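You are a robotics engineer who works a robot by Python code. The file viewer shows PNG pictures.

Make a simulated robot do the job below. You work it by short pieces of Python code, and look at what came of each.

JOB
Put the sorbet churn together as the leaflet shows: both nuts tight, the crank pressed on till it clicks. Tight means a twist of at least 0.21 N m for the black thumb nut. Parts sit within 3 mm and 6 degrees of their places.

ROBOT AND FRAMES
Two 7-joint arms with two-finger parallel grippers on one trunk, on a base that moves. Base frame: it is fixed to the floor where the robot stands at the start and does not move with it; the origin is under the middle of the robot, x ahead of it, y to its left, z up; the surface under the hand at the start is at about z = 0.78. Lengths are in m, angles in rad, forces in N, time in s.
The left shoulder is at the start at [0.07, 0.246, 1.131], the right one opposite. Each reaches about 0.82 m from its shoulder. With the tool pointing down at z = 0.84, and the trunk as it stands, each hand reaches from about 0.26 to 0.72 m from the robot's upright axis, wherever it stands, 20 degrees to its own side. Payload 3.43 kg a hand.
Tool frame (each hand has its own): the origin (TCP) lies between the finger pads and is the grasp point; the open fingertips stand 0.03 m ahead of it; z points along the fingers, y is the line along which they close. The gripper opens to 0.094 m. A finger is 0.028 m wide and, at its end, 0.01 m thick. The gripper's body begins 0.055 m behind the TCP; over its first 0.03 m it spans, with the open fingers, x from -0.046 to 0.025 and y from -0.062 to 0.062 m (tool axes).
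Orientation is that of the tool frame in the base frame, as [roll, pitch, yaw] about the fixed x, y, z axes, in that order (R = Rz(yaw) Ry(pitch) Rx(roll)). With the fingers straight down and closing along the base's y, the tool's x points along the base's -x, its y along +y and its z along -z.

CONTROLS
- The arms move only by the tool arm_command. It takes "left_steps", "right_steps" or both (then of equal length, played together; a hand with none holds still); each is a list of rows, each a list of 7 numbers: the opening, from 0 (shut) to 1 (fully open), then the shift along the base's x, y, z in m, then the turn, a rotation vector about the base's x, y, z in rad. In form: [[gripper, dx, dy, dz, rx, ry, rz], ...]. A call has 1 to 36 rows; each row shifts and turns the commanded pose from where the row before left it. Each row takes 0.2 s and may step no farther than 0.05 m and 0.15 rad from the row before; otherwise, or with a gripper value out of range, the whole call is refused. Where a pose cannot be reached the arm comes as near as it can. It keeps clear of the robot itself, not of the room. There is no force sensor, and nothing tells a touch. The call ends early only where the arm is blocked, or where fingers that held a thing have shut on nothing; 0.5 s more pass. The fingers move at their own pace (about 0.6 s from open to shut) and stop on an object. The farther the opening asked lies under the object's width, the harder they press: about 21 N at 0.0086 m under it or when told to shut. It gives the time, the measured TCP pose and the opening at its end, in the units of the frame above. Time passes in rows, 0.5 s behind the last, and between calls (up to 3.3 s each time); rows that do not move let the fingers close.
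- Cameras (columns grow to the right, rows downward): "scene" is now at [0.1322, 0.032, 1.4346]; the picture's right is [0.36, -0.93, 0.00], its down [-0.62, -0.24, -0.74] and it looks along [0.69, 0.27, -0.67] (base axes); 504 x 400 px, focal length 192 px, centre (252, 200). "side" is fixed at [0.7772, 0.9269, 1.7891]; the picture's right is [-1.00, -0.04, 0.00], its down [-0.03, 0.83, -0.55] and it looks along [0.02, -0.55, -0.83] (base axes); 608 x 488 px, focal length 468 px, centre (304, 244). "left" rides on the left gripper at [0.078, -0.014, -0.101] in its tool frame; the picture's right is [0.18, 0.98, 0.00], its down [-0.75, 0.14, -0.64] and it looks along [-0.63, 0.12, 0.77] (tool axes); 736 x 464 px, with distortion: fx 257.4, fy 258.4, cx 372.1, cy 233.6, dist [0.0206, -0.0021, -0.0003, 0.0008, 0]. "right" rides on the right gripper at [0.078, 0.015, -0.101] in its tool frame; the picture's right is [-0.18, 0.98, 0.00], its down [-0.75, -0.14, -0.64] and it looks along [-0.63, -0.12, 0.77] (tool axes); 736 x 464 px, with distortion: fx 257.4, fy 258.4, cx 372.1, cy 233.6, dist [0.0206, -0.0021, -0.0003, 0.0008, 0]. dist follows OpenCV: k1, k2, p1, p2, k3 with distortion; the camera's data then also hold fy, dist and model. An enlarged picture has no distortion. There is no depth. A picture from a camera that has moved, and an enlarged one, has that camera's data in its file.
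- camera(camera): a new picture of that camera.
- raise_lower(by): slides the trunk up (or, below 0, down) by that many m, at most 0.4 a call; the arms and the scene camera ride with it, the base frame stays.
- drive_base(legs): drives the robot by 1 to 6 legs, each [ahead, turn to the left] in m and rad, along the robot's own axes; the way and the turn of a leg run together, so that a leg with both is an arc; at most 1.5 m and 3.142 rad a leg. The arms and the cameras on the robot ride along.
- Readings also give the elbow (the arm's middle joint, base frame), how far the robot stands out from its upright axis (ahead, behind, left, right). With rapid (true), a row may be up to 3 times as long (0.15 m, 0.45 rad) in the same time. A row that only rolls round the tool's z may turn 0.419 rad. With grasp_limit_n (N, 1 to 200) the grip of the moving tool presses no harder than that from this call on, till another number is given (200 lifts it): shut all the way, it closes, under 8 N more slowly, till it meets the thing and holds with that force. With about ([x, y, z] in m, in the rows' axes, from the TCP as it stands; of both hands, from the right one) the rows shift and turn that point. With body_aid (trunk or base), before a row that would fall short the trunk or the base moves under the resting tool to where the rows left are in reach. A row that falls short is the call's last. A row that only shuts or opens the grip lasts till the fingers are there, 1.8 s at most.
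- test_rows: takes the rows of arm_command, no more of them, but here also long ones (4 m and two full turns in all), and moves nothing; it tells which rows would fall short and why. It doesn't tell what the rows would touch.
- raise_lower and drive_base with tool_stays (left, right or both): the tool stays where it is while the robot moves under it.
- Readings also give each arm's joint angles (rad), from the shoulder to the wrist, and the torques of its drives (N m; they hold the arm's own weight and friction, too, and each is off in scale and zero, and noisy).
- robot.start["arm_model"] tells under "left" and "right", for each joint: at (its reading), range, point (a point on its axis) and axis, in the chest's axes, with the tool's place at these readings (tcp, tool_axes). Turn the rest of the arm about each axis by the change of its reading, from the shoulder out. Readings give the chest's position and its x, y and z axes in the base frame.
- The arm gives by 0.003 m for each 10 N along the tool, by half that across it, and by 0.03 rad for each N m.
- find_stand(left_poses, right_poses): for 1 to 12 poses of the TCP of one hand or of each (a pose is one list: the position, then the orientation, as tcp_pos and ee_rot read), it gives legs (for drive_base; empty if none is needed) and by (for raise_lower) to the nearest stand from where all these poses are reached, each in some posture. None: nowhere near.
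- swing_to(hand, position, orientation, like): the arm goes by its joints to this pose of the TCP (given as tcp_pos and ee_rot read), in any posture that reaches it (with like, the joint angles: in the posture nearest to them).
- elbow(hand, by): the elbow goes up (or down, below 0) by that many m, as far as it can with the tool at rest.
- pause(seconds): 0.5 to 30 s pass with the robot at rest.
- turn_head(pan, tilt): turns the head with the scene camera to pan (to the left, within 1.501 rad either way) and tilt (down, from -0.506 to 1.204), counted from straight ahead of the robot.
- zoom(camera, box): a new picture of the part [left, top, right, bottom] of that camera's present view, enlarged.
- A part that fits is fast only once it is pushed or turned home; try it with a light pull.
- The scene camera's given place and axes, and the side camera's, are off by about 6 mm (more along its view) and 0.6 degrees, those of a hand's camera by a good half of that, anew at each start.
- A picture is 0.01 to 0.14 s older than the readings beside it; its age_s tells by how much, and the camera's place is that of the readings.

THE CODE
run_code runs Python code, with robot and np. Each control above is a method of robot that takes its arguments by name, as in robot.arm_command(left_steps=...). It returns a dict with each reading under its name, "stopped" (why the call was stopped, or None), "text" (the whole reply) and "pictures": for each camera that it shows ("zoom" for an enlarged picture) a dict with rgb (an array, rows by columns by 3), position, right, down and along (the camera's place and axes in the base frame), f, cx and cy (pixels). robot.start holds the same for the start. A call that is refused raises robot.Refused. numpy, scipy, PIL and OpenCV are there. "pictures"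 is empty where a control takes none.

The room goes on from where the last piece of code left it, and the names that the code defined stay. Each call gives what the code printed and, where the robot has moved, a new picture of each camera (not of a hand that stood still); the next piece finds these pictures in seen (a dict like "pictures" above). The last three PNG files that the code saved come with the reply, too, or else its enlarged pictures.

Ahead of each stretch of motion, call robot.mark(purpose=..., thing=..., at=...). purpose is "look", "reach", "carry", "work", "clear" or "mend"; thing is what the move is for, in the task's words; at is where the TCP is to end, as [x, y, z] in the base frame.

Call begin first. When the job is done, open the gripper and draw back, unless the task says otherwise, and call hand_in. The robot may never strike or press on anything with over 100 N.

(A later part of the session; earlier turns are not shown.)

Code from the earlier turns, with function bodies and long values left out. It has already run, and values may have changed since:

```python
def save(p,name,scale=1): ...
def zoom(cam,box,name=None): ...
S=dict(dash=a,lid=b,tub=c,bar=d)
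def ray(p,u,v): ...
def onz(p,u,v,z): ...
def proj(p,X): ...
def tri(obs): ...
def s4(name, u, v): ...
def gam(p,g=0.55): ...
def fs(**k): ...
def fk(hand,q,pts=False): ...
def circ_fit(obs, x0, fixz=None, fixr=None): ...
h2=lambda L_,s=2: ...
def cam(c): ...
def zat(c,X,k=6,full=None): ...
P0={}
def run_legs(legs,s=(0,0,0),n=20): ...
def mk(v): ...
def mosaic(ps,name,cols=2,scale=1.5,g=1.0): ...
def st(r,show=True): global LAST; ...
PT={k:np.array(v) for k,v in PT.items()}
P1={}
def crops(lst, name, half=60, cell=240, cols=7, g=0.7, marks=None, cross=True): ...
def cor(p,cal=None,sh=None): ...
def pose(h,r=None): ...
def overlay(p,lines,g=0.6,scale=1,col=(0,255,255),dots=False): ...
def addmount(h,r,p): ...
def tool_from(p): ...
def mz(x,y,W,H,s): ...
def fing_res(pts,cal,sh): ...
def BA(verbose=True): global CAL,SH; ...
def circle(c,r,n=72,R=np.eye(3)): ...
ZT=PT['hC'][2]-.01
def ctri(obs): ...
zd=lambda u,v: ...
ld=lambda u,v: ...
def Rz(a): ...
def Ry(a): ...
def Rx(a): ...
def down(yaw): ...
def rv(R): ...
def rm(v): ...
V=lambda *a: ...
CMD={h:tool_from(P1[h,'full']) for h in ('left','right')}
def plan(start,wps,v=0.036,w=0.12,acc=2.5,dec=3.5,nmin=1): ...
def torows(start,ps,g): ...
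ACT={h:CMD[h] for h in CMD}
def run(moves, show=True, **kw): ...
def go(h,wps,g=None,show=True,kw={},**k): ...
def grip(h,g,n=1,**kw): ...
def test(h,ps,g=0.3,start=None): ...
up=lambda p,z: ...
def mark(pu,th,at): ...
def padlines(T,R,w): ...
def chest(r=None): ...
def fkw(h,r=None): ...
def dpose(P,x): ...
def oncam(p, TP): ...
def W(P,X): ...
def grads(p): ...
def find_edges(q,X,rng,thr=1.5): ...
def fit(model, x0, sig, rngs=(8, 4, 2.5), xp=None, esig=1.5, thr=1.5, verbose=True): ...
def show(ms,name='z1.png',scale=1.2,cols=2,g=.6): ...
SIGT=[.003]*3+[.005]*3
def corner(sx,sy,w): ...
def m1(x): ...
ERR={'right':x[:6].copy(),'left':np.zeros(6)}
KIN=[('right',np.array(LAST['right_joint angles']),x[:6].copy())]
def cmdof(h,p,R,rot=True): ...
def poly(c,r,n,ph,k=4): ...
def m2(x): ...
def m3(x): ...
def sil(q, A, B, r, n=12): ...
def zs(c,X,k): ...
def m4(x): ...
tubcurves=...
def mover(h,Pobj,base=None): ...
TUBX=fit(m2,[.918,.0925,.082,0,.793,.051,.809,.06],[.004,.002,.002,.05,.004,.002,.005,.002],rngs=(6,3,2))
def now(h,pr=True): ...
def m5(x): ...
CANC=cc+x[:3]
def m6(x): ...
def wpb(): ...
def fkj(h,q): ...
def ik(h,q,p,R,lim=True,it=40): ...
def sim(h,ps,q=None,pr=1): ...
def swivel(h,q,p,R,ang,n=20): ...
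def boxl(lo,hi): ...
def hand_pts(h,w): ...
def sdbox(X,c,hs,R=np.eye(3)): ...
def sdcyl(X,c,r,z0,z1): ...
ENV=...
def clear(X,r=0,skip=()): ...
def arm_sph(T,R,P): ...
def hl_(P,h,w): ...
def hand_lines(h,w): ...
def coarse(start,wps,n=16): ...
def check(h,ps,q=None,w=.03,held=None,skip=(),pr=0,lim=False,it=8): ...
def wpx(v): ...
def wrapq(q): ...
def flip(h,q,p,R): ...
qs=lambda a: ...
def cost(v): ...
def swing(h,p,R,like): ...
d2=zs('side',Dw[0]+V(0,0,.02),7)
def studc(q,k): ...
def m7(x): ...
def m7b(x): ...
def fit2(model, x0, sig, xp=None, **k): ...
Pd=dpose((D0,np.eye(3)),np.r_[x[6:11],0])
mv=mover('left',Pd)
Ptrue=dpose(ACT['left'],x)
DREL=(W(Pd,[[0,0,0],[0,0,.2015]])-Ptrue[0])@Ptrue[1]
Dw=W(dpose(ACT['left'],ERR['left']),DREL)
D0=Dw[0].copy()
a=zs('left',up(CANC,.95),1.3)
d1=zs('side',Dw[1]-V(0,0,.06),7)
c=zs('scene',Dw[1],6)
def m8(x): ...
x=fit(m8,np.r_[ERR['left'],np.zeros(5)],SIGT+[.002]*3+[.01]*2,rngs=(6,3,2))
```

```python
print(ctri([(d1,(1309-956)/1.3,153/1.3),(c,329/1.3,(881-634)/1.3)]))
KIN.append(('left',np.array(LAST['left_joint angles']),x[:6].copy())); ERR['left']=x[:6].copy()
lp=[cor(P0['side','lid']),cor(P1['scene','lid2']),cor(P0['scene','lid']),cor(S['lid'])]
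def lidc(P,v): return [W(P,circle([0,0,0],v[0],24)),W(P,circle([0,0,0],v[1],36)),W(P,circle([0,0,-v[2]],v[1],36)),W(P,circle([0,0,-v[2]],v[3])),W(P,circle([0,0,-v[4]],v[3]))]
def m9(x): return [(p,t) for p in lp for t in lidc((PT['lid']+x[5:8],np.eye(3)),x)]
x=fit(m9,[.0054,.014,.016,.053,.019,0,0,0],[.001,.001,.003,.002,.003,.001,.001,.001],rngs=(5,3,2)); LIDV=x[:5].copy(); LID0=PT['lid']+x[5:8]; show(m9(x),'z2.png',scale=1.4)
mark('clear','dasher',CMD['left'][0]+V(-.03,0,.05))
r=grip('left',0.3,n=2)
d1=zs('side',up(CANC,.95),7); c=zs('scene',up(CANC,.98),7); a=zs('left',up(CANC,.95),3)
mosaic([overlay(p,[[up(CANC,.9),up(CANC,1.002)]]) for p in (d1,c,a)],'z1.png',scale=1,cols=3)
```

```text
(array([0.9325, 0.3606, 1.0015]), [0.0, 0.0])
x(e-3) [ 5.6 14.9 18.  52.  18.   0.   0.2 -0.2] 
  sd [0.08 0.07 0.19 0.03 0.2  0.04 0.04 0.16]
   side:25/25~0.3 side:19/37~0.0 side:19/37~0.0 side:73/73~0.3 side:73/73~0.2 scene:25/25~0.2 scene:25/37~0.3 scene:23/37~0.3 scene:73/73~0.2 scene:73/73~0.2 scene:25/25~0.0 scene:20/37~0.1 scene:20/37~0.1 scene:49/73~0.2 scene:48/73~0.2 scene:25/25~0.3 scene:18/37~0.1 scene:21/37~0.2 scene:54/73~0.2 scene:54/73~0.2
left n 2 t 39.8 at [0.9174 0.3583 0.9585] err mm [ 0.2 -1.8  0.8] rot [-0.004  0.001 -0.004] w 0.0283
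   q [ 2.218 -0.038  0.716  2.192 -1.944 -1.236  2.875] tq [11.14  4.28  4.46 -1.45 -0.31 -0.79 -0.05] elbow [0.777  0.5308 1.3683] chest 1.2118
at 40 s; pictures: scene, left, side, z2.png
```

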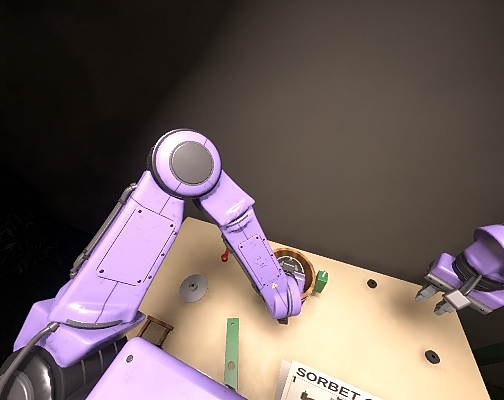

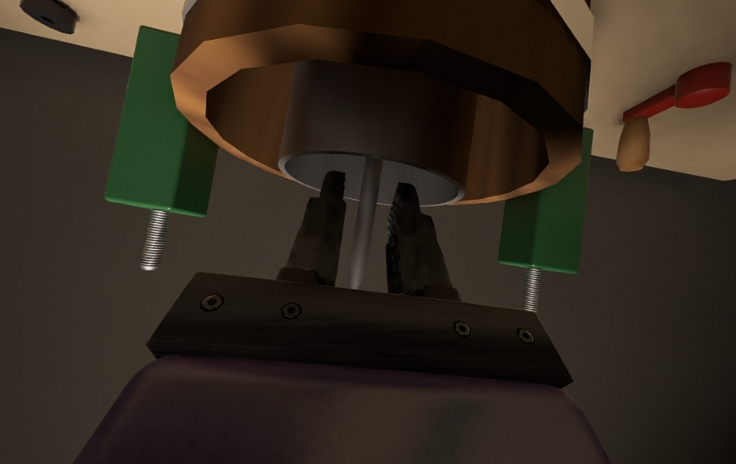

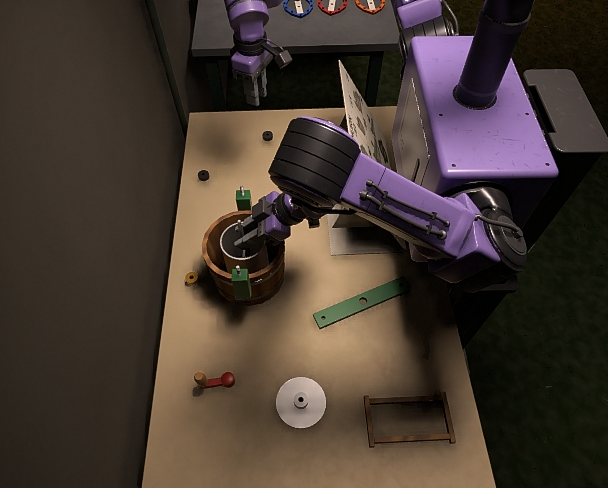

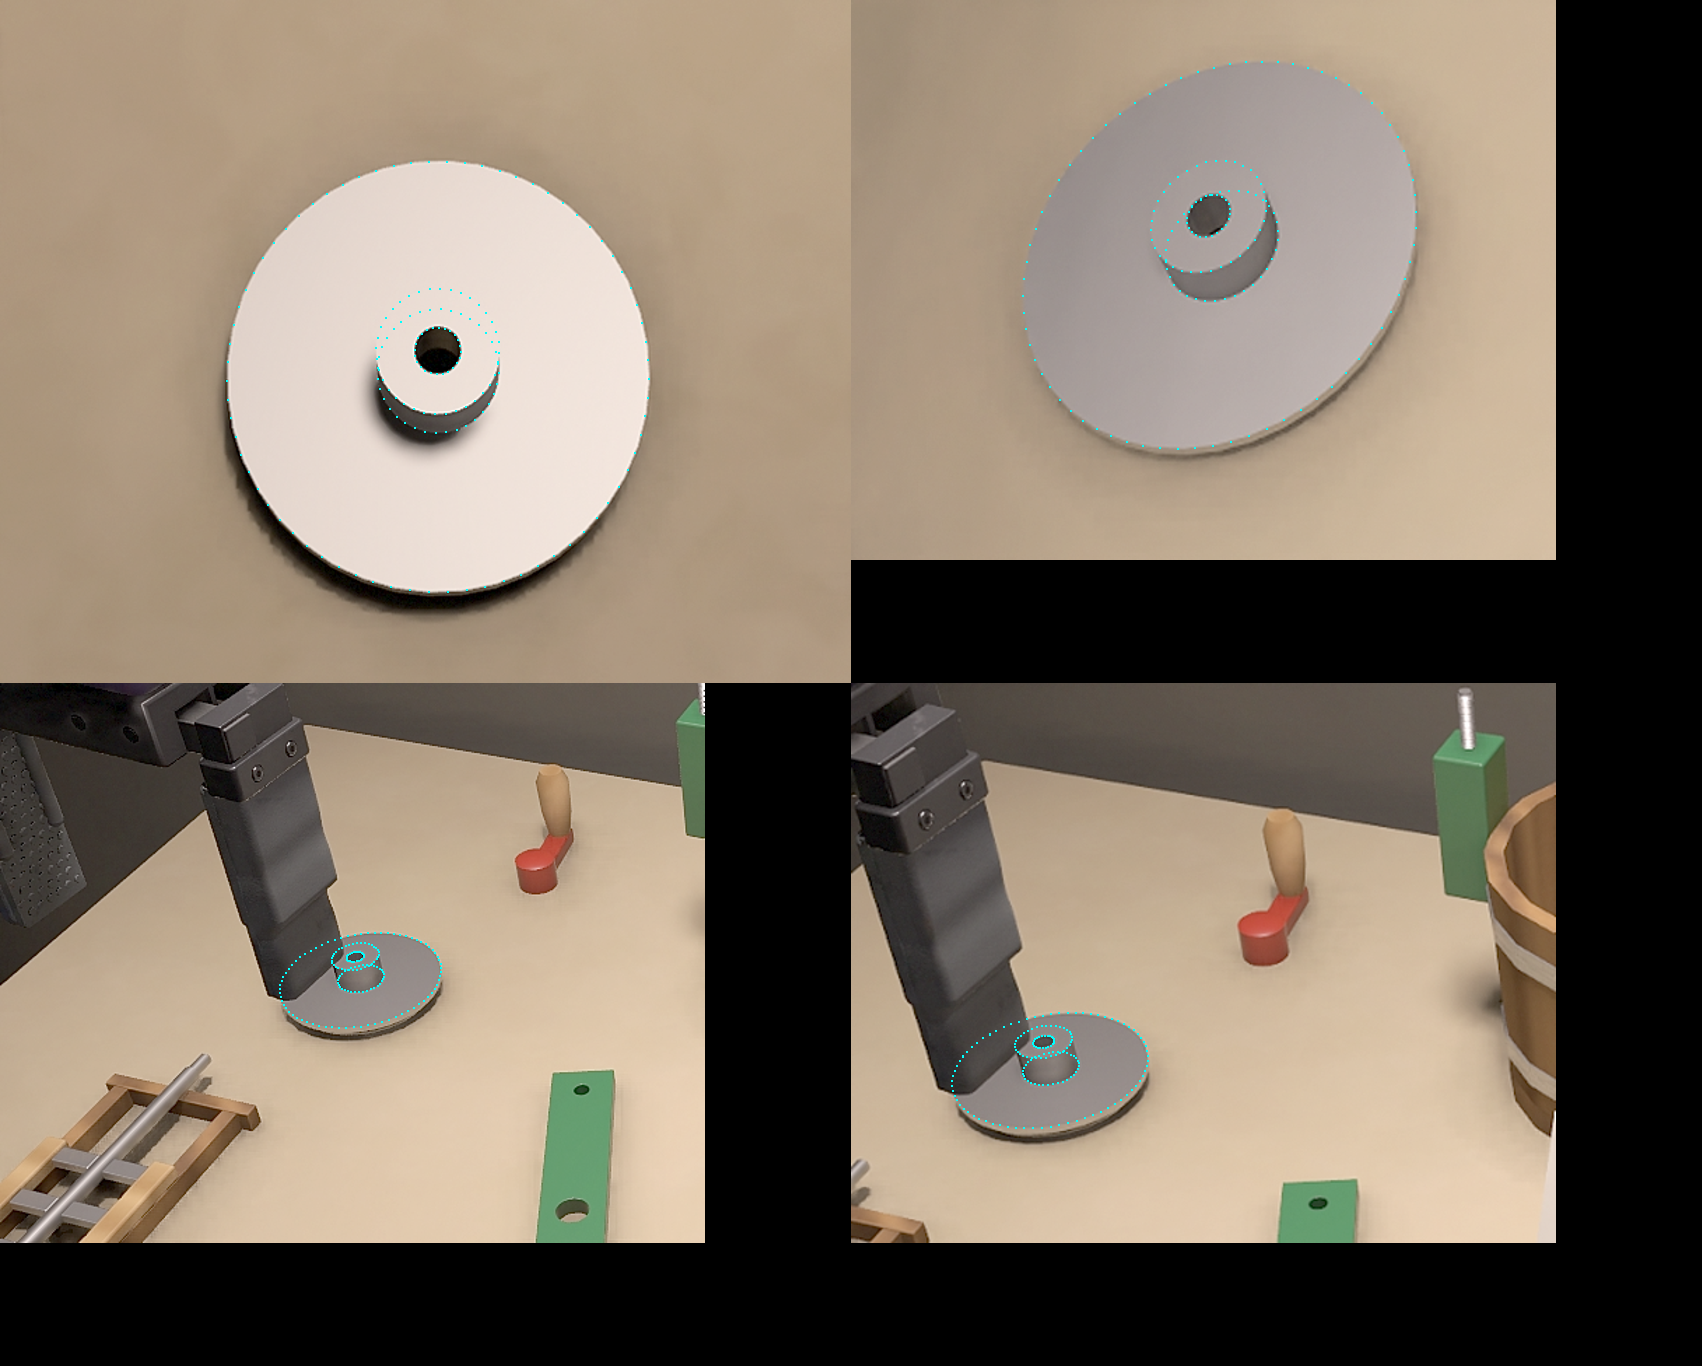

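```python
now('left'); d1=zs('side',up(CANC,.95),7); c=zs('scene',up(CANC,.98),7)
mosaic([overlay(p,[[up(CANC,.9),up(CANC,1.002)]],scale=1.3) for p in (d1,c)],'z1.png',scale=1)
ENV['shaft']=lambda X:sdcyl(X,CANC,.005,.9,1.002)
C0=CMD['left']; BY=np.arctan2(*(PT['hB']-PT['hA'])[[1,0]]); bu=V(np.cos(BY),np.sin(BY),0)
Rl=down(.3); gl=up(LID0,LID0[2]-.018+.003+.0296)
w1=[(C0[0]+V(-.04,0,.045),C0[1]),(V(.85,.42,1.05),rm([.3,-.4,0])@down(.1)),(V(.79,.62,.98),rm([.2,0,0])@Rl),(gl+V(0,0,.08),Rl),(gl+V(0,0,.04),Rl)]
p1=plan(C0,w1); o=check('left',p1,None,.04,pr=2)
pl=up(CANC,.9292+.003+.003+.0296)
p2=plan((gl,Rl),[(gl+V(0,0,.12),Rl),(V(.83,.56,1.09),Rl),(up(pl,1.09),Rl),(up(pl,1.065),Rl)]); print()
LPTS=(circle(LID0-V(0,0,.0285),.052,12)-gl)@Rl
o=check('left',[(gl,Rl)]+p2+[(pl,Rl)],o[-1]['q'],.03,LPTS,skip=['lid'],pr=2); ql=o[-1]['q']
Rb=down(BY); gb_=up(PT['hC']+.035*bu,ZT+.0015+.0296)
p3=plan((pl,Rl),[(up(pl,1.07),Rl),(V(.84,.42,1.07),Rb),(V(.76,.46,.9),Rb),(gb_+V(.01,0,.03),Rb),(gb_,Rb)]); print()
o=check('left',p3,ql,.05,skip=['lid'],pr=2)
r=test('left',p1[1::2]+[(gl,Rl)]+p2[1::2]+[(pl,Rl)]+p3[1::2]+[(gb_,Rb)])
```

```text
left at [0.9174 0.3583 0.9585] err mm [ 0.2 -1.8  0.8] rot [-0.004  0.001 -0.004]
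0 [0.91  0.36  0.966] [ 2.25 -0.03  0.73  2.22 -1.91 -1.25  2.87] elb [0.77 0.54 1.38] 0.000 lim 0.13 (0.005, 'can') (0.0477, 'leaf') 
2 [0.875 0.374 1.01 ] [ 2.42  0.06  0.83  2.35 -1.65 -1.21  2.69] elb [0.74 0.56 1.42] 0.000 lim 0.17 (0.0218, 'shaft') (0.0749, 'leaf') 
4 [0.857 0.407 1.034] [ 2.52  0.19  0.85  2.36 -1.28 -1.19  2.32] elb [0.71 0.6  1.43] 0.000 lim 0.16 (0.0477, 'shaft') (0.1201, 'leaf') 
6 [0.836 0.468 1.03 ] [ 2.55  0.4   0.74  2.42 -1.13 -1.23  2.1 ] elb [0.7  0.66 1.43] 0.000 lim 0.09 (0.0602, 'postL') (0.1584, 'leaf') 
8 [0.817 0.532 1.011] [ 2.59  0.64  0.54  2.49 -1.15 -1.24  1.96] elb [0.67 0.72 1.4 ] 0.000 lim 0.03 (0.0795, 'postL') (0.1509, 'postL') 
10 [0.8   0.593 0.984] [ 2.67  0.89  0.27  2.49 -1.22 -1.27  1.78] elb [0.63 0.78 1.37] 0.000 lim 0.02 (0.123, 'postL') (0.1606, 'postL') 
12 [0.792 0.644 0.941] [ 2.79  1.14 -0.05  2.41 -1.33 -1.26  1.55] elb [0.59 0.82 1.31] 0.000 lim 0.10 (0.102, 'lid') (0.1822, 'postL') 
14 [0.793 0.665 0.885] [ 2.71  1.31 -0.12  2.29 -1.46 -1.17  1.39] elb [0.57 0.84 1.26] 0.000 lim 0.22 (0.0454, 'lid') (0.1599, 'lid') 
16 [0.793 0.667 0.863] [ 2.54  1.37  0.    2.25 -1.53 -1.17  1.39] elb [0.57 0.84 1.24] 0.000 lim 0.27 (0.0243, 'lid') (0.1384, 'lid') 

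0 [0.793 0.667 0.823] [ 2.18  1.29  0.22  2.17 -1.63 -1.01  1.4 ] elb [0.61 0.83 1.24] 0.000 lim 0.35 (0.013, 'table') (0.128, 'table') (-0.0001, 'table')
2 [0.794 0.666 0.861] [ 2.46  1.44  0.09  2.24 -1.54 -1.23  1.39] elb [0.57 0.84 1.23] 0.000 lim 0.27 (0.0503, 'table') (0.1653, 'table') (0.0372, 'table')
4 [0.798 0.654 0.931] [ 2.96  1.33 -0.21  2.35 -1.31 -1.32  1.42] elb [0.56 0.84 1.27] 0.000 lim 0.01 (0.1207, 'table') (0.1912, 'postL') (0.1076, 'table')
6 [0.807 0.627 0.997] [ 2.98  1.23 -0.    2.4  -1.05 -1.43  1.49] elb [0.56 0.83 1.3 ] 0.000 lim -0.01 (0.1509, 'postL') (0.1961, 'postL') (0.1308, 'postL')
8 [0.824 0.582 1.05 ] [ 2.82  1.06  0.34  2.37 -0.82 -1.44  1.56] elb [0.59 0.8  1.35] 0.000 lim 0.14 (0.1241, 'postL') (0.1985, 'postL') (0.0979, 'postL')
10 [0.85  0.524 1.081] [ 2.68  0.81  0.59  2.26 -0.64 -1.37  1.6 ] elb [0.64 0.76 1.39] 0.000 lim 0.26 (0.0875, 'postL') (0.194, 'postL') (0.0626, 'postL')
12 [0.882 0.46  1.09 ] [ 2.54  0.58  0.75  2.09 -0.54 -1.32  1.63] elb [0.69 0.7  1.41] 0.000 lim 0.42 (0.0735, 'postL') (0.1875, 'postL') (0.0562, 'postL')
14 [0.915 0.397 1.086] [ 2.42  0.36  0.85  1.88 -0.48 -1.31  1.66] elb [0.73 0.64 1.41] 0.000 lim 0.55 (0.0551, 'shaft') (0.1721, 'shaft') (0.0414, 'shaft')
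16 [0.933 0.362 1.071] [ 2.33  0.24  0.87  1.76 -0.47 -1.29  1.67] elb [0.75 0.61 1.4 ] 0.000 lim 0.63 (0.0398, 'shaft') (0.1538, 'shaft') (0.0521, 'shaft')
18 [0.934 0.361 0.965] [ 2.15  0.15  0.77  1.75 -0.7  -1.04  1.67] elb [0.79 0.59 1.35] 0.000 lim 0.56 (0.0048, 'can') (0.0478, 'shaft') (-0.0004, 'can')

0 [0.933 0.361 0.976] [ 2.17  0.16  0.79  1.75 -0.68 -1.07  1.67] elb [0.78 0.59 1.36] 0.000 lim 0.57 (0.0163, 'can') (0.0593, 'shaft') 
2 [0.925 0.366 1.037] [ 2.3   0.23  0.83  1.81 -0.56 -1.19  1.69] elb [0.76 0.61 1.39] 0.000 lim 0.63 (0.0128, 'shaft') (0.1197, 'shaft') 
4 [0.877 0.397 1.069] [ 2.48  0.36  0.81  2.04 -0.52 -1.19  1.79] elb [0.72 0.64 1.42] 0.000 lim 0.48 (0.0456, 'shaft') (0.1618, 'shaft') 
6 [0.826 0.426 1.031] [ 2.54  0.42  0.71  2.27 -0.69 -1.01  1.9 ] elb [0.7  0.66 1.42] 0.000 lim 0.24 (0.0795, 'can') (0.1536, 'postL') 
8 [0.793 0.443 0.97 ] [ 2.48  0.36  0.58  2.39 -0.97 -0.77  2.01] elb [0.72 0.65 1.42] 0.000 lim 0.12 (0.0397, 'tub') (0.1264, 'postL') 
10 [0.758 0.454 0.908] [ 2.39  0.15  0.46  2.45 -1.39 -0.48  2.3 ] elb [0.75 0.59 1.4 ] 0.000 lim 0.06 (0.0642, 'tub') (0.1153, 'tub') 
12 [0.713 0.448 0.854] [ 2.14  0.06  0.46  2.46 -1.96 -0.56  2.92] elb [0.79 0.57 1.35] 0.000 lim 0.05 (0.0431, 'table') (0.093, 'leaf') 
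14 [0.691 0.445 0.817] [ 1.94  0.07  0.45  2.42 -2.11 -0.71  3.1 ] elb [0.81 0.57 1.29] 0.000 lim -0.10 (0.0069, 'table') (0.0899, 'leaf') 
15 [0.688 0.444 0.812] [ 1.92  0.07  0.45  2.41 -2.13 -0.72  3.12] elb [0.81 0.57 1.29] 0.000 lim -0.11 (0.0011, 'table') (0.0902, 'leaf') 
every row is in reach
at 40 s; pictures: scene, side, z1.png
```

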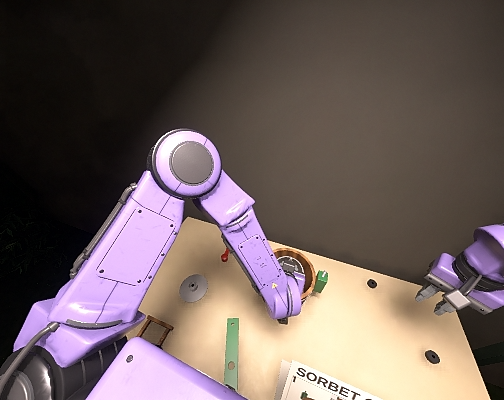

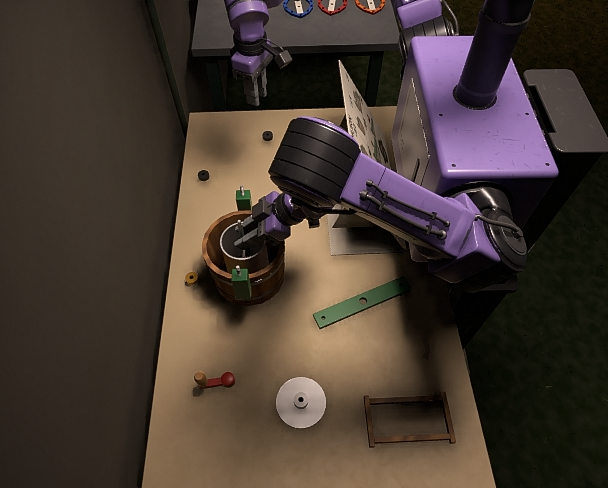

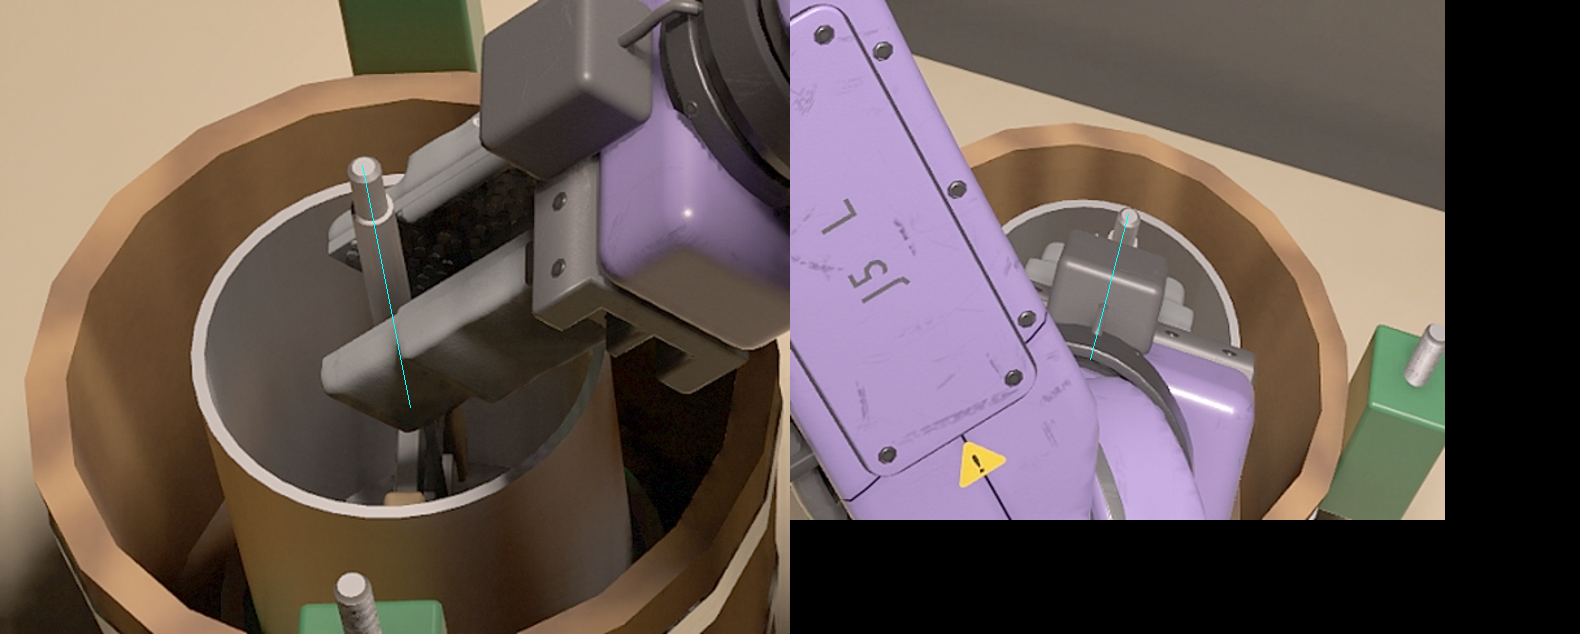

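```python
Rl=down(.12)
w1=[(C0[0]+V(-.04,0,.055),C0[1]),(V(.862,.42,1.085),rm([.15,-.15,0])@Rl),(V(.85,.62,1.0),Rl),(gl+V(0,0,.08),Rl),(gl+V(0,0,.04),Rl)]
p1=plan(C0,w1); o=check('left',p1,None,.03,pr=0)
def summ(o,a=0,b=None): 
    s=o[a:b]; print('lim %.2f'%min(x['lim'] for x in s),'hand',min(x['hand'] for x in s),'arm',min(x['arm'] for x in s),'held',min(x['held'] for x in s),'q6 %.2f'%min(abs(x['q'][5]) for x in s),'e %.4f'%max(x['e'] for x in s),'qend',np.round(o[-1]['q'],2))
summ(o,3); print([x['hand'] for x in o[:9]])
assert min(x['hand'][0] for x in o[3:])>.02 and min(x['lim'] for x in o)>.08
mark('reach','lid',gl)
r=run({'left':(p1,[.3]*5+[.5]*(len(p1)-5))})
a=zs('left',LID0-V(0,0,.018),2.2); c=zs('scene',LID0+V(0,0,.02),7); d=zs('side',LID0+V(0,0,.02),7)
def fingc(q,P,w): 
    o=[]
    for s in (1,-1):
        y=s*(w/2+.0007); o+=[(q,W(P,np.linspace([-.011,y,.0296],[.011,y,.0296],6))),(q,W(P,np.linspace([.0135,y,.014],[.0135,y,.027],5)))]
    return o
def m10(x):
    TP={'left':dpose(ACT['left'],x)}; qa=oncam(a,TP)
    return [(qa,t) for t in lidc((LID0,np.eye(3)),LIDV)[:4]]
x=fit(m10,np.zeros(6),SIGT,rngs=(12,6,3,2)); P_=dpose(ACT['left'],x); show(m10(x)+fingc(cor(c),P_,.047)+fingc(cor(d),P_,.047),scale=1.2)
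```

```text
lim 0.17 hand (0.0235, 'lid') arm (0.1194, 'leaf') held (1, '') q6 1.10 e 0.0000 qend [ 2.67  1.77 -0.    2.25 -1.55 -1.58  1.22]
[(0.0057, 'can'), (0.0063, 'shaft'), (0.0157, 'shaft'), (0.0292, 'shaft'), (0.0408, 'shaft'), (0.0532, 'shaft'), (0.0655, 'postL'), (0.0604, 'postL'), (0.0545, 'postL')]
left n 19 t 44.4 at [0.7926 0.6655 0.863 ] err mm [-0.7 -1.4 -0.4] rot [ 0.002  0.004 -0.003] w 0.0471
   q [ 2.642  1.728  0.014  2.25  -1.546 -1.539  1.213] tq [ 5.39 -8.99  7.56  3.7   0.13 -0.08 -0.02] elbow [0.5238 0.837  1.156 ] chest 1.2104
x(e-3) [-0.3  2.6 -1.8 -1.3  0.4  0. ] 
  sd [0.21 0.24 0.23 3.51 3.11 5.  ]
   left:25/25~0.3 left:28/37~0.2 left:19/37~0.0 left:56/73~0.2
at 44 s; pictures: scene, left, side, z1.png
```

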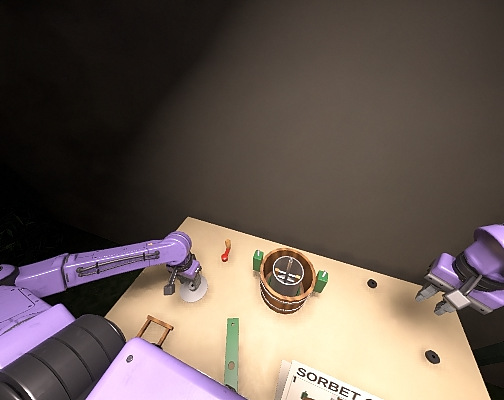

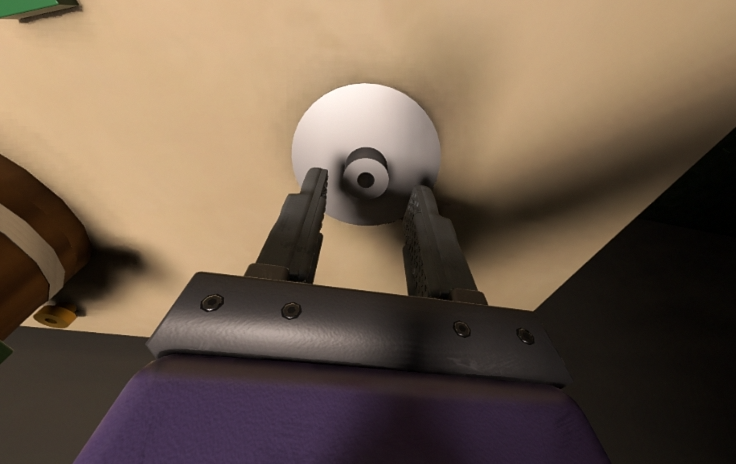

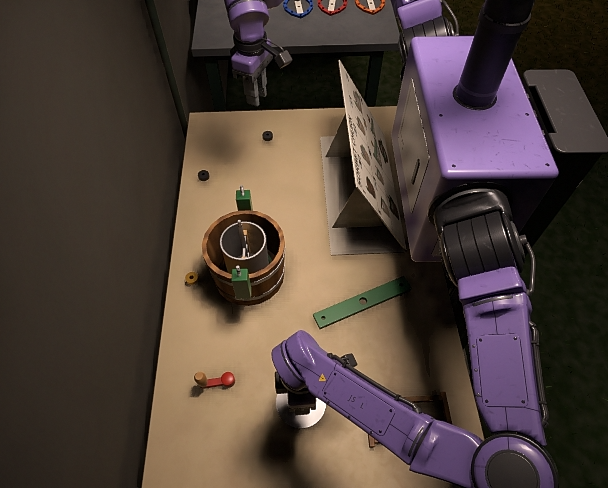

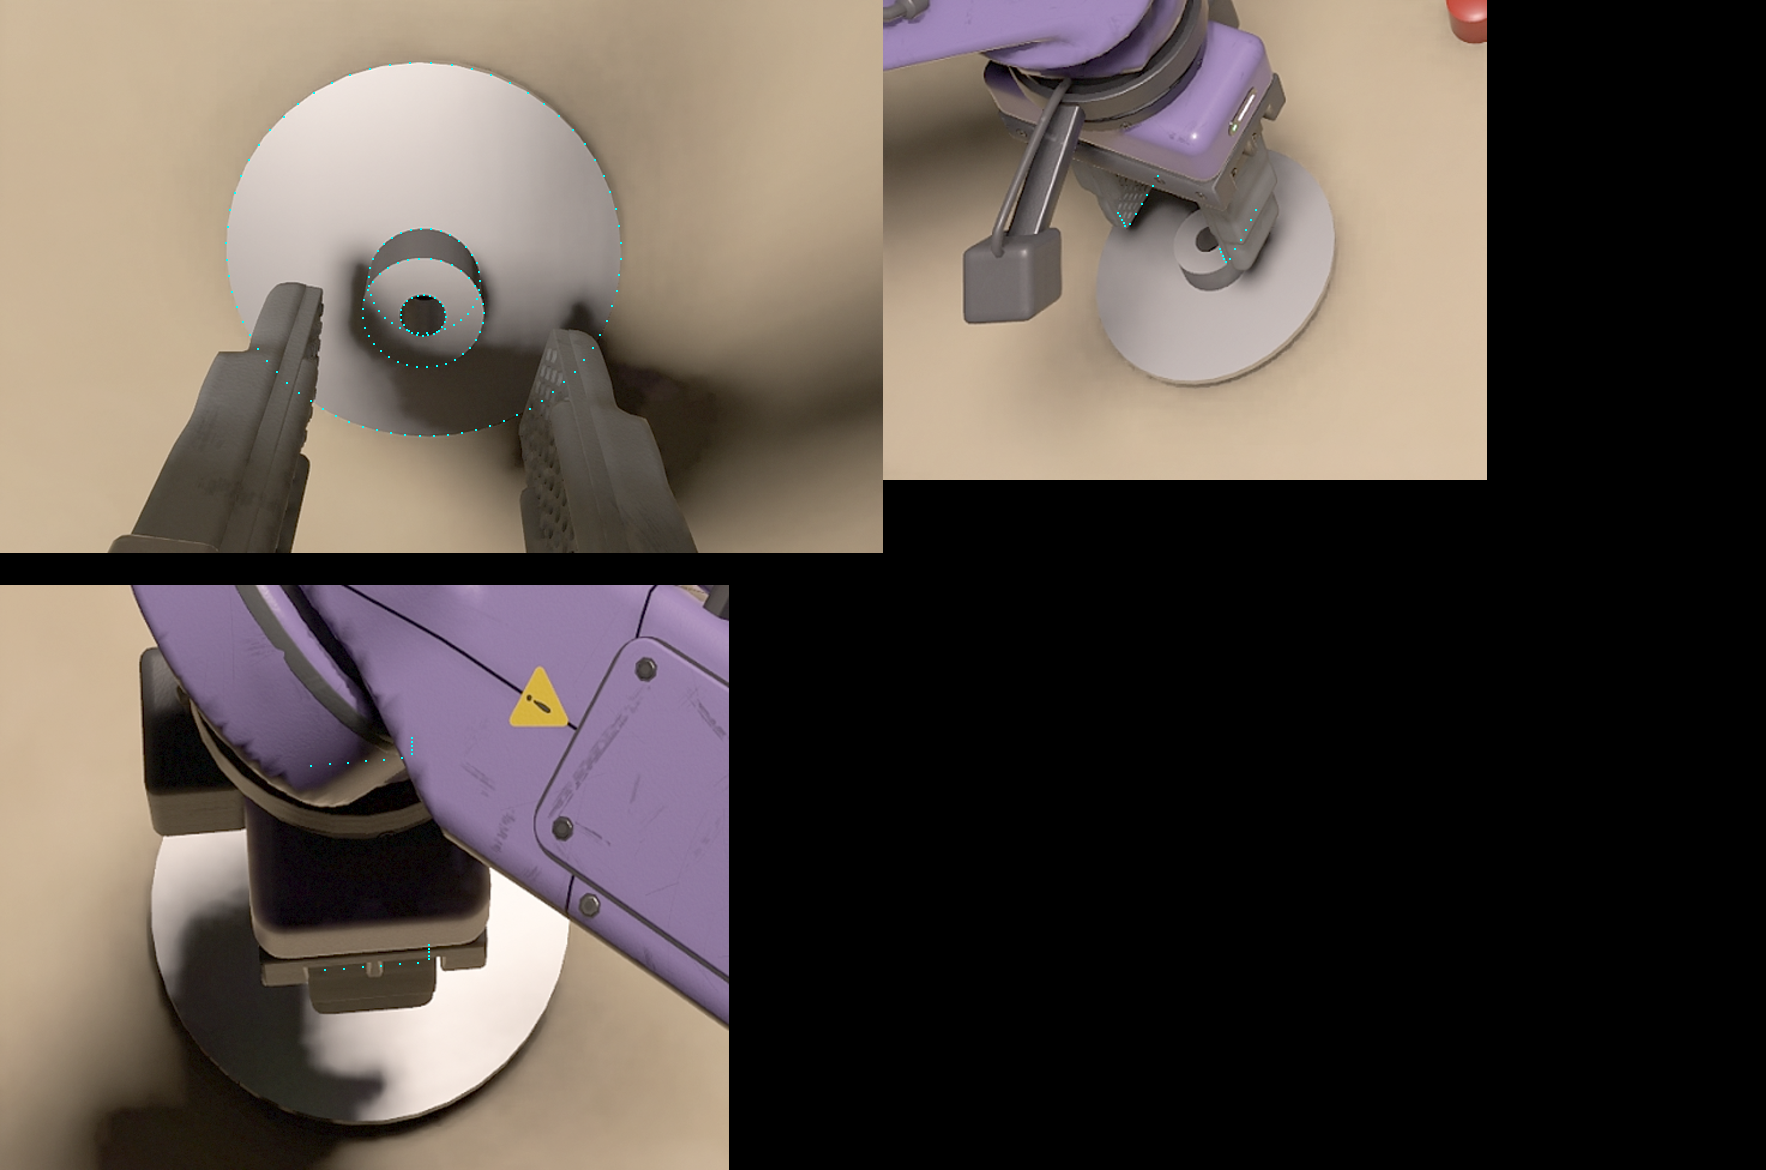

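```python
def settrue(h,x):
    KIN.append((h,np.array(LAST[h+'_joint angles']),x[:6].copy())); ERR[h]=x[:6].copy(); P=dpose(ACT[h],x); OFF[h]=P[0]-CMD[h][0]; return P
OFF={'left':np.zeros(3),'right':np.zeros(3)}
settrue('left',x); print(OFF)
def tipc(q,T): return [(q,circle(T-V(0,0,0),.0028,16))]+sil(q,T-V(0,0,.002),T-V(0,0,.011),.004,6)+sil(q,T-V(0,0,.02),T-V(0,0,.03),.005,6)
d=zs('side',up(CANC,.97),6); c=zs('scene',up(CANC,.97),6)
def m11(x):
    T=up(CANC,1.002)+x[:3]; return tipc(cor(d),T)+tipc(cor(c),T)+studc(cor(d),'sL')+studc(cor(d),'sR')+studc(cor(c),'sL')+studc(cor(c),'sR')
x=fit(m11,np.zeros(3),[.002]*3,rngs=(3,2)); TIP=up(CANC,1.002)+x; print(TIP); show(m11(x),scale=1.6)
glc=gl-OFF['left']; pl=up(TIP,.9292+.003+.003+.0296)
p0=plan(CMD['left'],[(glc,Rl)],v=.016)
p2=plan((glc,Rl),[(glc+V(.01,-.005,.06),Rl),(V(.85,.58,1.07),Rl),(V(.92,.39,1.085),Rl),(up(pl,1.062),Rl)])
LPTS=(circle(LID0-V(0,0,.0285),.052,12)-gl)@Rl
o=check('left',p0+p2,None,.03,LPTS,skip=['lid'],pr=1)
r=test('left',p0+p2)
```

```text
{'left': array([-0.0011,  0.0013, -0.0022]), 'right': array([0., 0., 0.])}
x(e-3) [-0.2 -0.8 -1.4] 
  sd [0.15 0.19 0.41]
   side:17/17~0.3 side:3/6~0.9 side:4/6~0.6 side:5/6~0.2 side:5/6~0.3 scene:12/17~0.8 scene:4/6~0.8 scene:4/6~0.4 scene:5/6~0.1 scene:4/6~0.1 side:17/17~0.5 side:7/8~0.0 side:7/8~0.2 side:0/17~0.0 side:0/8~0.0 side:0/8~0.0 scene:14/17~0.2 scene:0/8~0.0 scene:4/8~1.0 scene:15/17~0.5 scene:2/8~0.6 scene:1/8~0.0
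[0.9333 0.3599 1.0006]
0 [0.794 0.667 0.858] [ 2.71  1.74 -0.07  2.24 -1.57 -1.53  1.21] elb [0.52 0.84 1.15] 0.000 lim 0.25 (0.048, 'table') (0.163, 'table') (0.0349, 'table')
1 [0.794 0.666 0.847] [ 2.77  1.79 -0.13  2.21 -1.6  -1.55  1.21] elb [0.52 0.83 1.14] 0.000 lim 0.20 (0.0367, 'table') (0.1517, 'table') (0.0236, 'table')
2 [0.794 0.666 0.835] [ 2.8   1.84 -0.18  2.19 -1.64 -1.56  1.19] elb [0.52 0.83 1.13] 0.000 lim 0.17 (0.025, 'table') (0.14, 'table') (0.0119, 'table')
3 [0.794 0.666 0.828] [ 2.81  1.86 -0.2   2.18 -1.66 -1.56  1.19] elb [0.52 0.83 1.12] 0.000 lim 0.15 (0.0179, 'table') (0.1329, 'table') (0.0048, 'table')
4 [0.794 0.666 0.826] [ 2.82  1.87 -0.21  2.17 -1.67 -1.57  1.18] elb [0.52 0.83 1.12] 0.000 lim 0.15 (0.0152, 'table') (0.1302, 'table') (0.0021, 'table')
5 [0.796 0.664 0.836] [ 2.82  1.85 -0.19  2.19 -1.64 -1.58  1.2 ] elb [0.52 0.83 1.12] 0.000 lim 0.14 (0.0258, 'table') (0.1408, 'table') (0.0127, 'table')
6 [0.801 0.66  0.86 ] [ 2.84  1.8  -0.16  2.23 -1.56 -1.62  1.24] elb [0.52 0.83 1.14] 0.000 lim 0.12 (0.0494, 'table') (0.1644, 'table') (0.0363, 'table')
7 [0.807 0.652 0.892] [ 2.92  1.77 -0.15  2.27 -1.45 -1.7   1.31] elb [0.53 0.83 1.15] 0.000 lim 0.05 (0.0815, 'table') (0.1721, 'postL') (0.0684, 'table')
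8 [0.814 0.642 0.923] [ 3.05  1.77 -0.19  2.3  -1.34 -1.82  1.39] elb [0.54 0.83 1.15] 0.000 lim -0.08 (0.1129, 'table') (0.1712, 'postL') (0.0998, 'table')
9 [0.821 0.63  0.954] [ 3.23  1.81 -0.26  2.32 -1.21 -1.97  1.5 ] elb [0.55 0.83 1.14] 0.000 lim -0.26 (0.1324, 'postL') (0.171, 'postL') (0.1263, 'postL')
10 [0.829 0.617 0.984] [ 3.43  1.87 -0.35  2.32 -1.07 -2.14  1.63] elb [0.57 0.83 1.13] 0.000 lim -0.46 (0.1299, 'postL') (0.1728, 'postL') (0.1114, 'postL')
11 [0.837 0.601 1.013] [ 3.64  1.93 -0.47  2.31 -0.92 -2.3   1.79] elb [0.6  0.82 1.12] 0.000 lim -0.67 (0.1181, 'postL') (0.176, 'postL') (0.0935, 'postL')
12 [0.847 0.58  1.037] [ 3.85  2.01 -0.6   2.28 -0.78 -2.44  1.96] elb [0.63 0.81 1.12] 0.000 lim -0.89 (0.1046, 'postL') (0.1785, 'postL') (0.0777, 'postL')
13 [0.858 0.555 1.057] [ 4.04  2.1  -0.74  2.24 -0.68 -2.53  2.11] elb [0.66 0.8  1.13] 0.000 lim -1.07 (0.0875, 'postL') (0.1793, 'postL') (0.0615, 'postL')
14 [0.87  0.526 1.07 ] [ 4.18  2.2  -0.85  2.19 -0.62 -2.58  2.23] elb [0.69 0.78 1.13] 0.000 lim -1.22 (0.07, 'postL') (0.1783, 'postL') (0.0464, 'postL')
15 [0.881 0.495 1.076] [ 4.28  2.3  -0.94  2.13 -0.61 -2.59  2.3 ] elb [0.72 0.76 1.14] 0.000 lim -1.31 (0.0604, 'postL') (0.1762, 'postL') (0.0424, 'postL')
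16 [0.893 0.463 1.079] [ 4.33  2.42 -1.    2.06 -0.62 -2.6   2.36] elb [0.75 0.74 1.14] 0.000 lim -1.37 (0.0605, 'postL') (0.1747, 'postL') (0.0475, 'postL')
17 [0.905 0.432 1.079] [ 4.37  2.53 -1.04  1.98 -0.65 -2.6   2.39] elb [0.77 0.71 1.14] 0.000 lim -1.40 (0.0586, 'postL') (0.1745, 'shaft') (0.0401, 'shaft')
18 [0.917 0.4   1.077] [ 4.39  2.64 -1.07  1.89 -0.69 -2.6   2.41] elb [0.78 0.68 1.14] 0.000 lim -1.42 (0.046, 'shaft') (0.1631, 'shaft') (0.032, 'shaft')
19 [0.926 0.377 1.071] [ 4.38  2.72 -1.08  1.81 -0.73 -2.6   2.41] elb [0.79 0.66 1.14] 0.000 lim -1.41 (0.0391, 'shaft') (0.1545, 'shaft') (0.0387, 'shaft')
20 [0.931 0.364 1.065] [ 4.37  2.77 -1.08  1.77 -0.77 -2.6   2.4 ] elb [0.8  0.65 1.13] 0.000 lim -1.40 (0.0337, 'shaft') (0.1481, 'shaft') (0.0471, 'shaft')
21 [0.933 0.36  1.062] [ 4.36  2.79 -1.08  1.76 -0.79 -2.6   2.4 ] elb [0.8  0.64 1.13] 0.000 lim -1.39 (0.0316, 'shaft') (0.145, 'shaft') (0.0492, 'shaft')
every row is in reach
at 44 s; pictures: scene, side, z1.png
```

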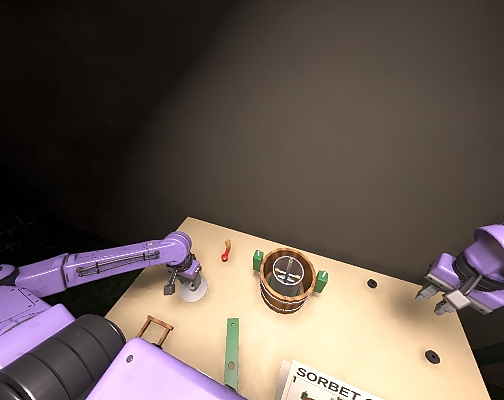

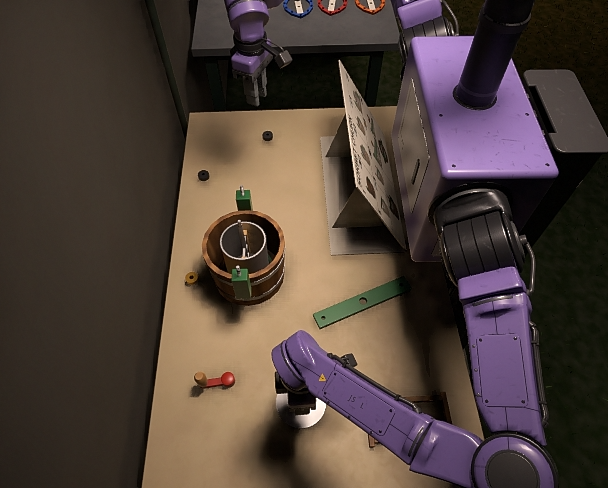

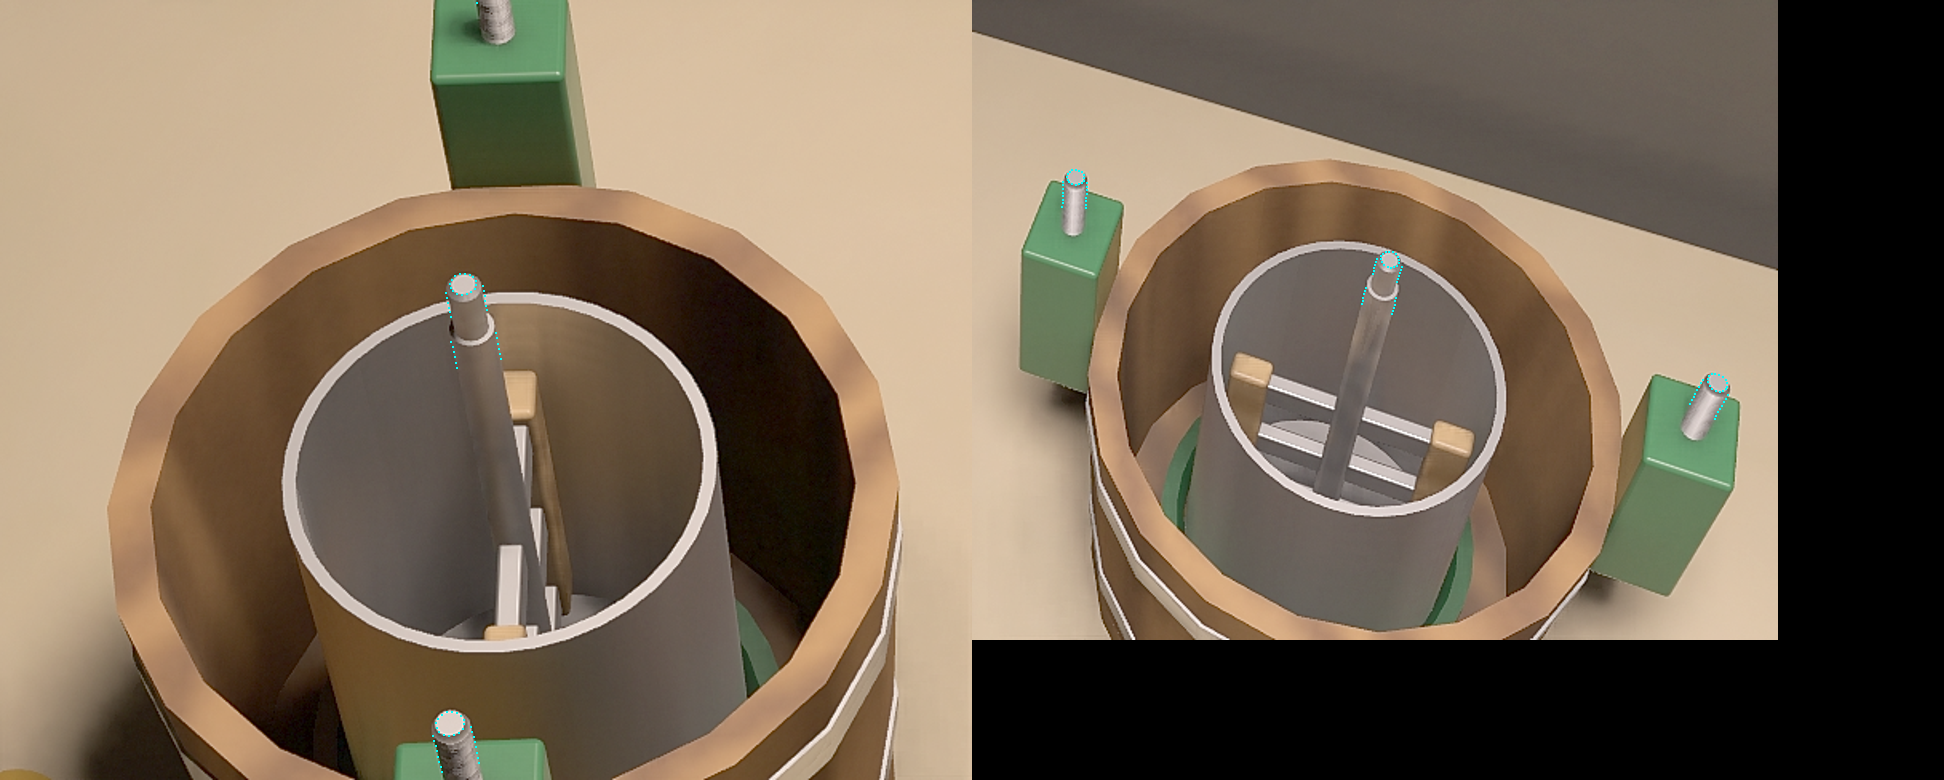

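```python
o=check('left',p0+p2,None,.03,LPTS,skip=['lid'],pr=1,lim=True,it=30)
q_=swivel('left',LAST['left_joint angles'],*CMD['left'],.6); print(q_,fkj('left',q_)[2][3])
o=check('left',p0+p2+[(pl,Rl)],q_,.03,LPTS,skip=['lid'],pr=3)
```

```text
0 [0.794 0.667 0.858] [ 2.71  1.74 -0.07  2.24 -1.57 -1.53  1.21] elb [0.52 0.84 1.15] 0.000 lim 0.25 (0.048, 'table') (0.163, 'table') (0.0349, 'table')
1 [0.794 0.666 0.847] [ 2.77  1.79 -0.13  2.21 -1.6  -1.55  1.21] elb [0.52 0.83 1.14] 0.000 lim 0.20 (0.0367, 'table') (0.1517, 'table') (0.0236, 'table')
2 [0.794 0.666 0.835] [ 2.8   1.84 -0.18  2.19 -1.64 -1.56  1.19] elb [0.52 0.83 1.13] 0.000 lim 0.17 (0.025, 'table') (0.14, 'table') (0.0119, 'table')
3 [0.794 0.666 0.828] [ 2.81  1.86 -0.2   2.18 -1.66 -1.56  1.19] elb [0.52 0.83 1.12] 0.000 lim 0.15 (0.0179, 'table') (0.1329, 'table') (0.0048, 'table')
4 [0.794 0.666 0.826] [ 2.82  1.87 -0.21  2.17 -1.67 -1.57  1.18] elb [0.52 0.83 1.12] 0.000 lim 0.15 (0.0152, 'table') (0.1302, 'table') (0.0021, 'table')
5 [0.796 0.664 0.836] [ 2.82  1.85 -0.19  2.19 -1.64 -1.58  1.2 ] elb [0.52 0.83 1.12] 0.000 lim 0.14 (0.0258, 'table') (0.1408, 'table') (0.0127, 'table')
6 [0.801 0.66  0.86 ] [ 2.84  1.8  -0.16  2.23 -1.56 -1.62  1.24] elb [0.52 0.83 1.14] 0.000 lim 0.12 (0.0494, 'table') (0.1644, 'table') (0.0363, 'table')
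7 [0.807 0.652 0.892] [ 2.92  1.77 -0.15  2.27 -1.45 -1.7   1.31] elb [0.53 0.83 1.15] 0.000 lim 0.05 (0.0815, 'table') (0.1721, 'postL') (0.0684, 'table')
8 [0.814 0.642 0.923] [ 2.92  2.02  0.01  2.31 -1.34 -2.1   1.44] elb [0.53 0.83 1.13] 0.009 lim 0.05 (0.1129, 'table') (0.1712, 'postL') (0.0998, 'table')
9 [0.821 0.63  0.954] [ 2.92  1.84 -0.03  2.33 -1.33 -1.9   1.41] elb [0.53 0.83 1.13] 0.026 lim 0.05 (0.1324, 'postL') (0.171, 'postL') (0.1263, 'postL')
10 [0.829 0.617 0.984] [ 2.92  1.84 -0.02  2.35 -1.32 -1.9   1.42] elb [0.53 0.83 1.13] 0.051 lim 0.05 (0.1299, 'postL') (0.1728, 'postL') (0.1114, 'postL')
11 [0.837 0.601 1.013] [ 2.92  1.84 -0.01  2.37 -1.32 -1.9   1.44] elb [0.53 0.83 1.13] 0.075 lim 0.05 (0.1181, 'postL') (0.176, 'postL') (0.0935, 'postL')
12 [0.847 0.58  1.037] [ 2.92  1.84  0.01  2.37 -1.31 -1.9   1.43] elb [0.53 0.83 1.13] 0.095 lim 0.05 (0.1046, 'postL') (0.1785, 'postL') (0.0777, 'postL')
13 [0.858 0.555 1.057] [ 2.92  1.84 -0.01  2.44 -1.32 -1.9   1.51] elb [0.53 0.83 1.13] 0.111 lim 0.05 (0.0875, 'postL') (0.1793, 'postL') (0.0615, 'postL')
14 [0.87  0.526 1.07 ] [ 2.92  1.84 -0.    2.44 -1.31 -1.9   1.51] elb [0.53 0.83 1.13] 0.121 lim 0.05 (0.07, 'postL') (0.1783, 'postL') (0.0464, 'postL')
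15 [0.881 0.495 1.076] [ 2.92  1.84  0.01  2.44 -1.3  -1.9   1.51] elb [0.53 0.83 1.13] 0.126 lim 0.05 (0.0604, 'postL') (0.1762, 'postL') (0.0424, 'postL')
16 [0.893 0.463 1.079] [ 2.92  1.64  0.01  2.44 -1.24 -1.75  1.48] elb [0.54 0.84 1.18] 0.149 lim 0.05 (0.0605, 'postL') (0.1747, 'postL') (0.0475, 'postL')
17 [0.905 0.432 1.079] [ 2.92  1.64  0.01  2.44 -1.24 -1.74  1.47] elb [0.54 0.84 1.18] 0.179 lim 0.05 (0.0586, 'postL') (0.1745, 'shaft') (0.0401, 'shaft')
18 [0.917 0.4   1.077] [ 2.92  1.64  0.01  2.44 -1.24 -1.73  1.47] elb [0.54 0.84 1.18] 0.209 lim 0.05 (0.046, 'shaft') (0.1631, 'shaft') (0.032, 'shaft')
19 [0.926 0.377 1.071] [ 2.92  1.64  0.01  2.44 -1.24 -1.73  1.47] elb [0.54 0.84 1.18] 0.231 lim 0.05 (0.0391, 'shaft') (0.1545, 'shaft') (0.0387, 'shaft')
20 [0.931 0.364 1.065] [ 2.92  1.64  0.01  2.44 -1.24 -1.72  1.47] elb [0.54 0.84 1.18] 0.244 lim 0.05 (0.0337, 'shaft') (0.1481, 'shaft') (0.0471, 'shaft')
21 [0.933 0.36  1.062] [ 2.92  1.64  0.01  2.44 -1.25 -1.72  1.47] elb [0.54 0.84 1.18] 0.248 lim 0.05 (0.0316, 'shaft') (0.145, 'shaft') (0.0492, 'shaft')
[ 29.1939   1.5776 -26.5893   2.2467  -1.5409  -1.3743   1.2136] [0.5446 0.8418 1.1956]
0 [0.794 0.667 0.858] [ 29.19   1.59 -26.6    2.24  -1.56  -1.36   1.21] elb [0.55 0.84 1.19] 0.000 lim -26.22 (0.048, 'table') (0.163, 'table') (0.0349, 'table')
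3 [0.794 0.666 0.828] [ 29.15   1.64 -26.63   2.18  -1.64  -1.3    1.21] elb [0.56 0.84 1.18] 0.000 lim -26.18 (0.0179, 'table') (0.1329, 'table') (0.0048, 'table')
6 [0.801 0.66  0.86 ] [ 29.2    1.62 -26.59   2.23  -1.54  -1.39   1.24] elb [0.55 0.84 1.19] 0.000 lim -26.23 (0.0494, 'table') (0.1644, 'table') (0.0363, 'table')
9 [0.821 0.63  0.954] [ 29.36   1.64 -26.44   2.32  -1.22  -1.72   1.42] elb [0.56 0.84 1.2 ] 0.000 lim -26.39 (0.1324, 'postL') (0.171, 'postL') (0.1263, 'postL')
12 [0.847 0.58  1.037] [ 29.55   1.85 -26.35   2.28  -0.88  -2.07   1.74] elb [0.62 0.83 1.19] 0.000 lim -26.59 (0.1046, 'postL') (0.1785, 'postL') (0.0777, 'postL')
15 [0.881 0.495 1.076] [ 29.72   2.2  -26.4    2.13  -0.74  -2.22   2.04] elb [0.72 0.78 1.2 ] 0.000 lim -26.75 (0.0604, 'postL') (0.1762, 'postL') (0.0424, 'postL')
18 [0.917 0.4   1.077] [ 29.77   2.56 -26.47   1.89  -0.78  -2.22   2.15] elb [0.78 0.7  1.2 ] 0.000 lim -26.80 (0.046, 'shaft') (0.1631, 'shaft') (0.032, 'shaft')
21 [0.933 0.36  1.062] [ 29.74   2.7  -26.48   1.76  -0.86  -2.2    2.14] elb [0.8  0.66 1.19] 0.000 lim -26.78 (0.0316, 'shaft') (0.145, 'shaft') (0.0492, 'shaft')
22 [0.933 0.36  0.965] [ 29.51   2.7  -26.5    1.75  -1.16  -2.07   2.03] elb [0.79 0.66 1.13] 0.000 lim -26.54 (0.0048, 'can') (0.0478, 'shaft') (-0.0011, 'can')
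at 44 s; pictures: none, as the robot has not moved
```

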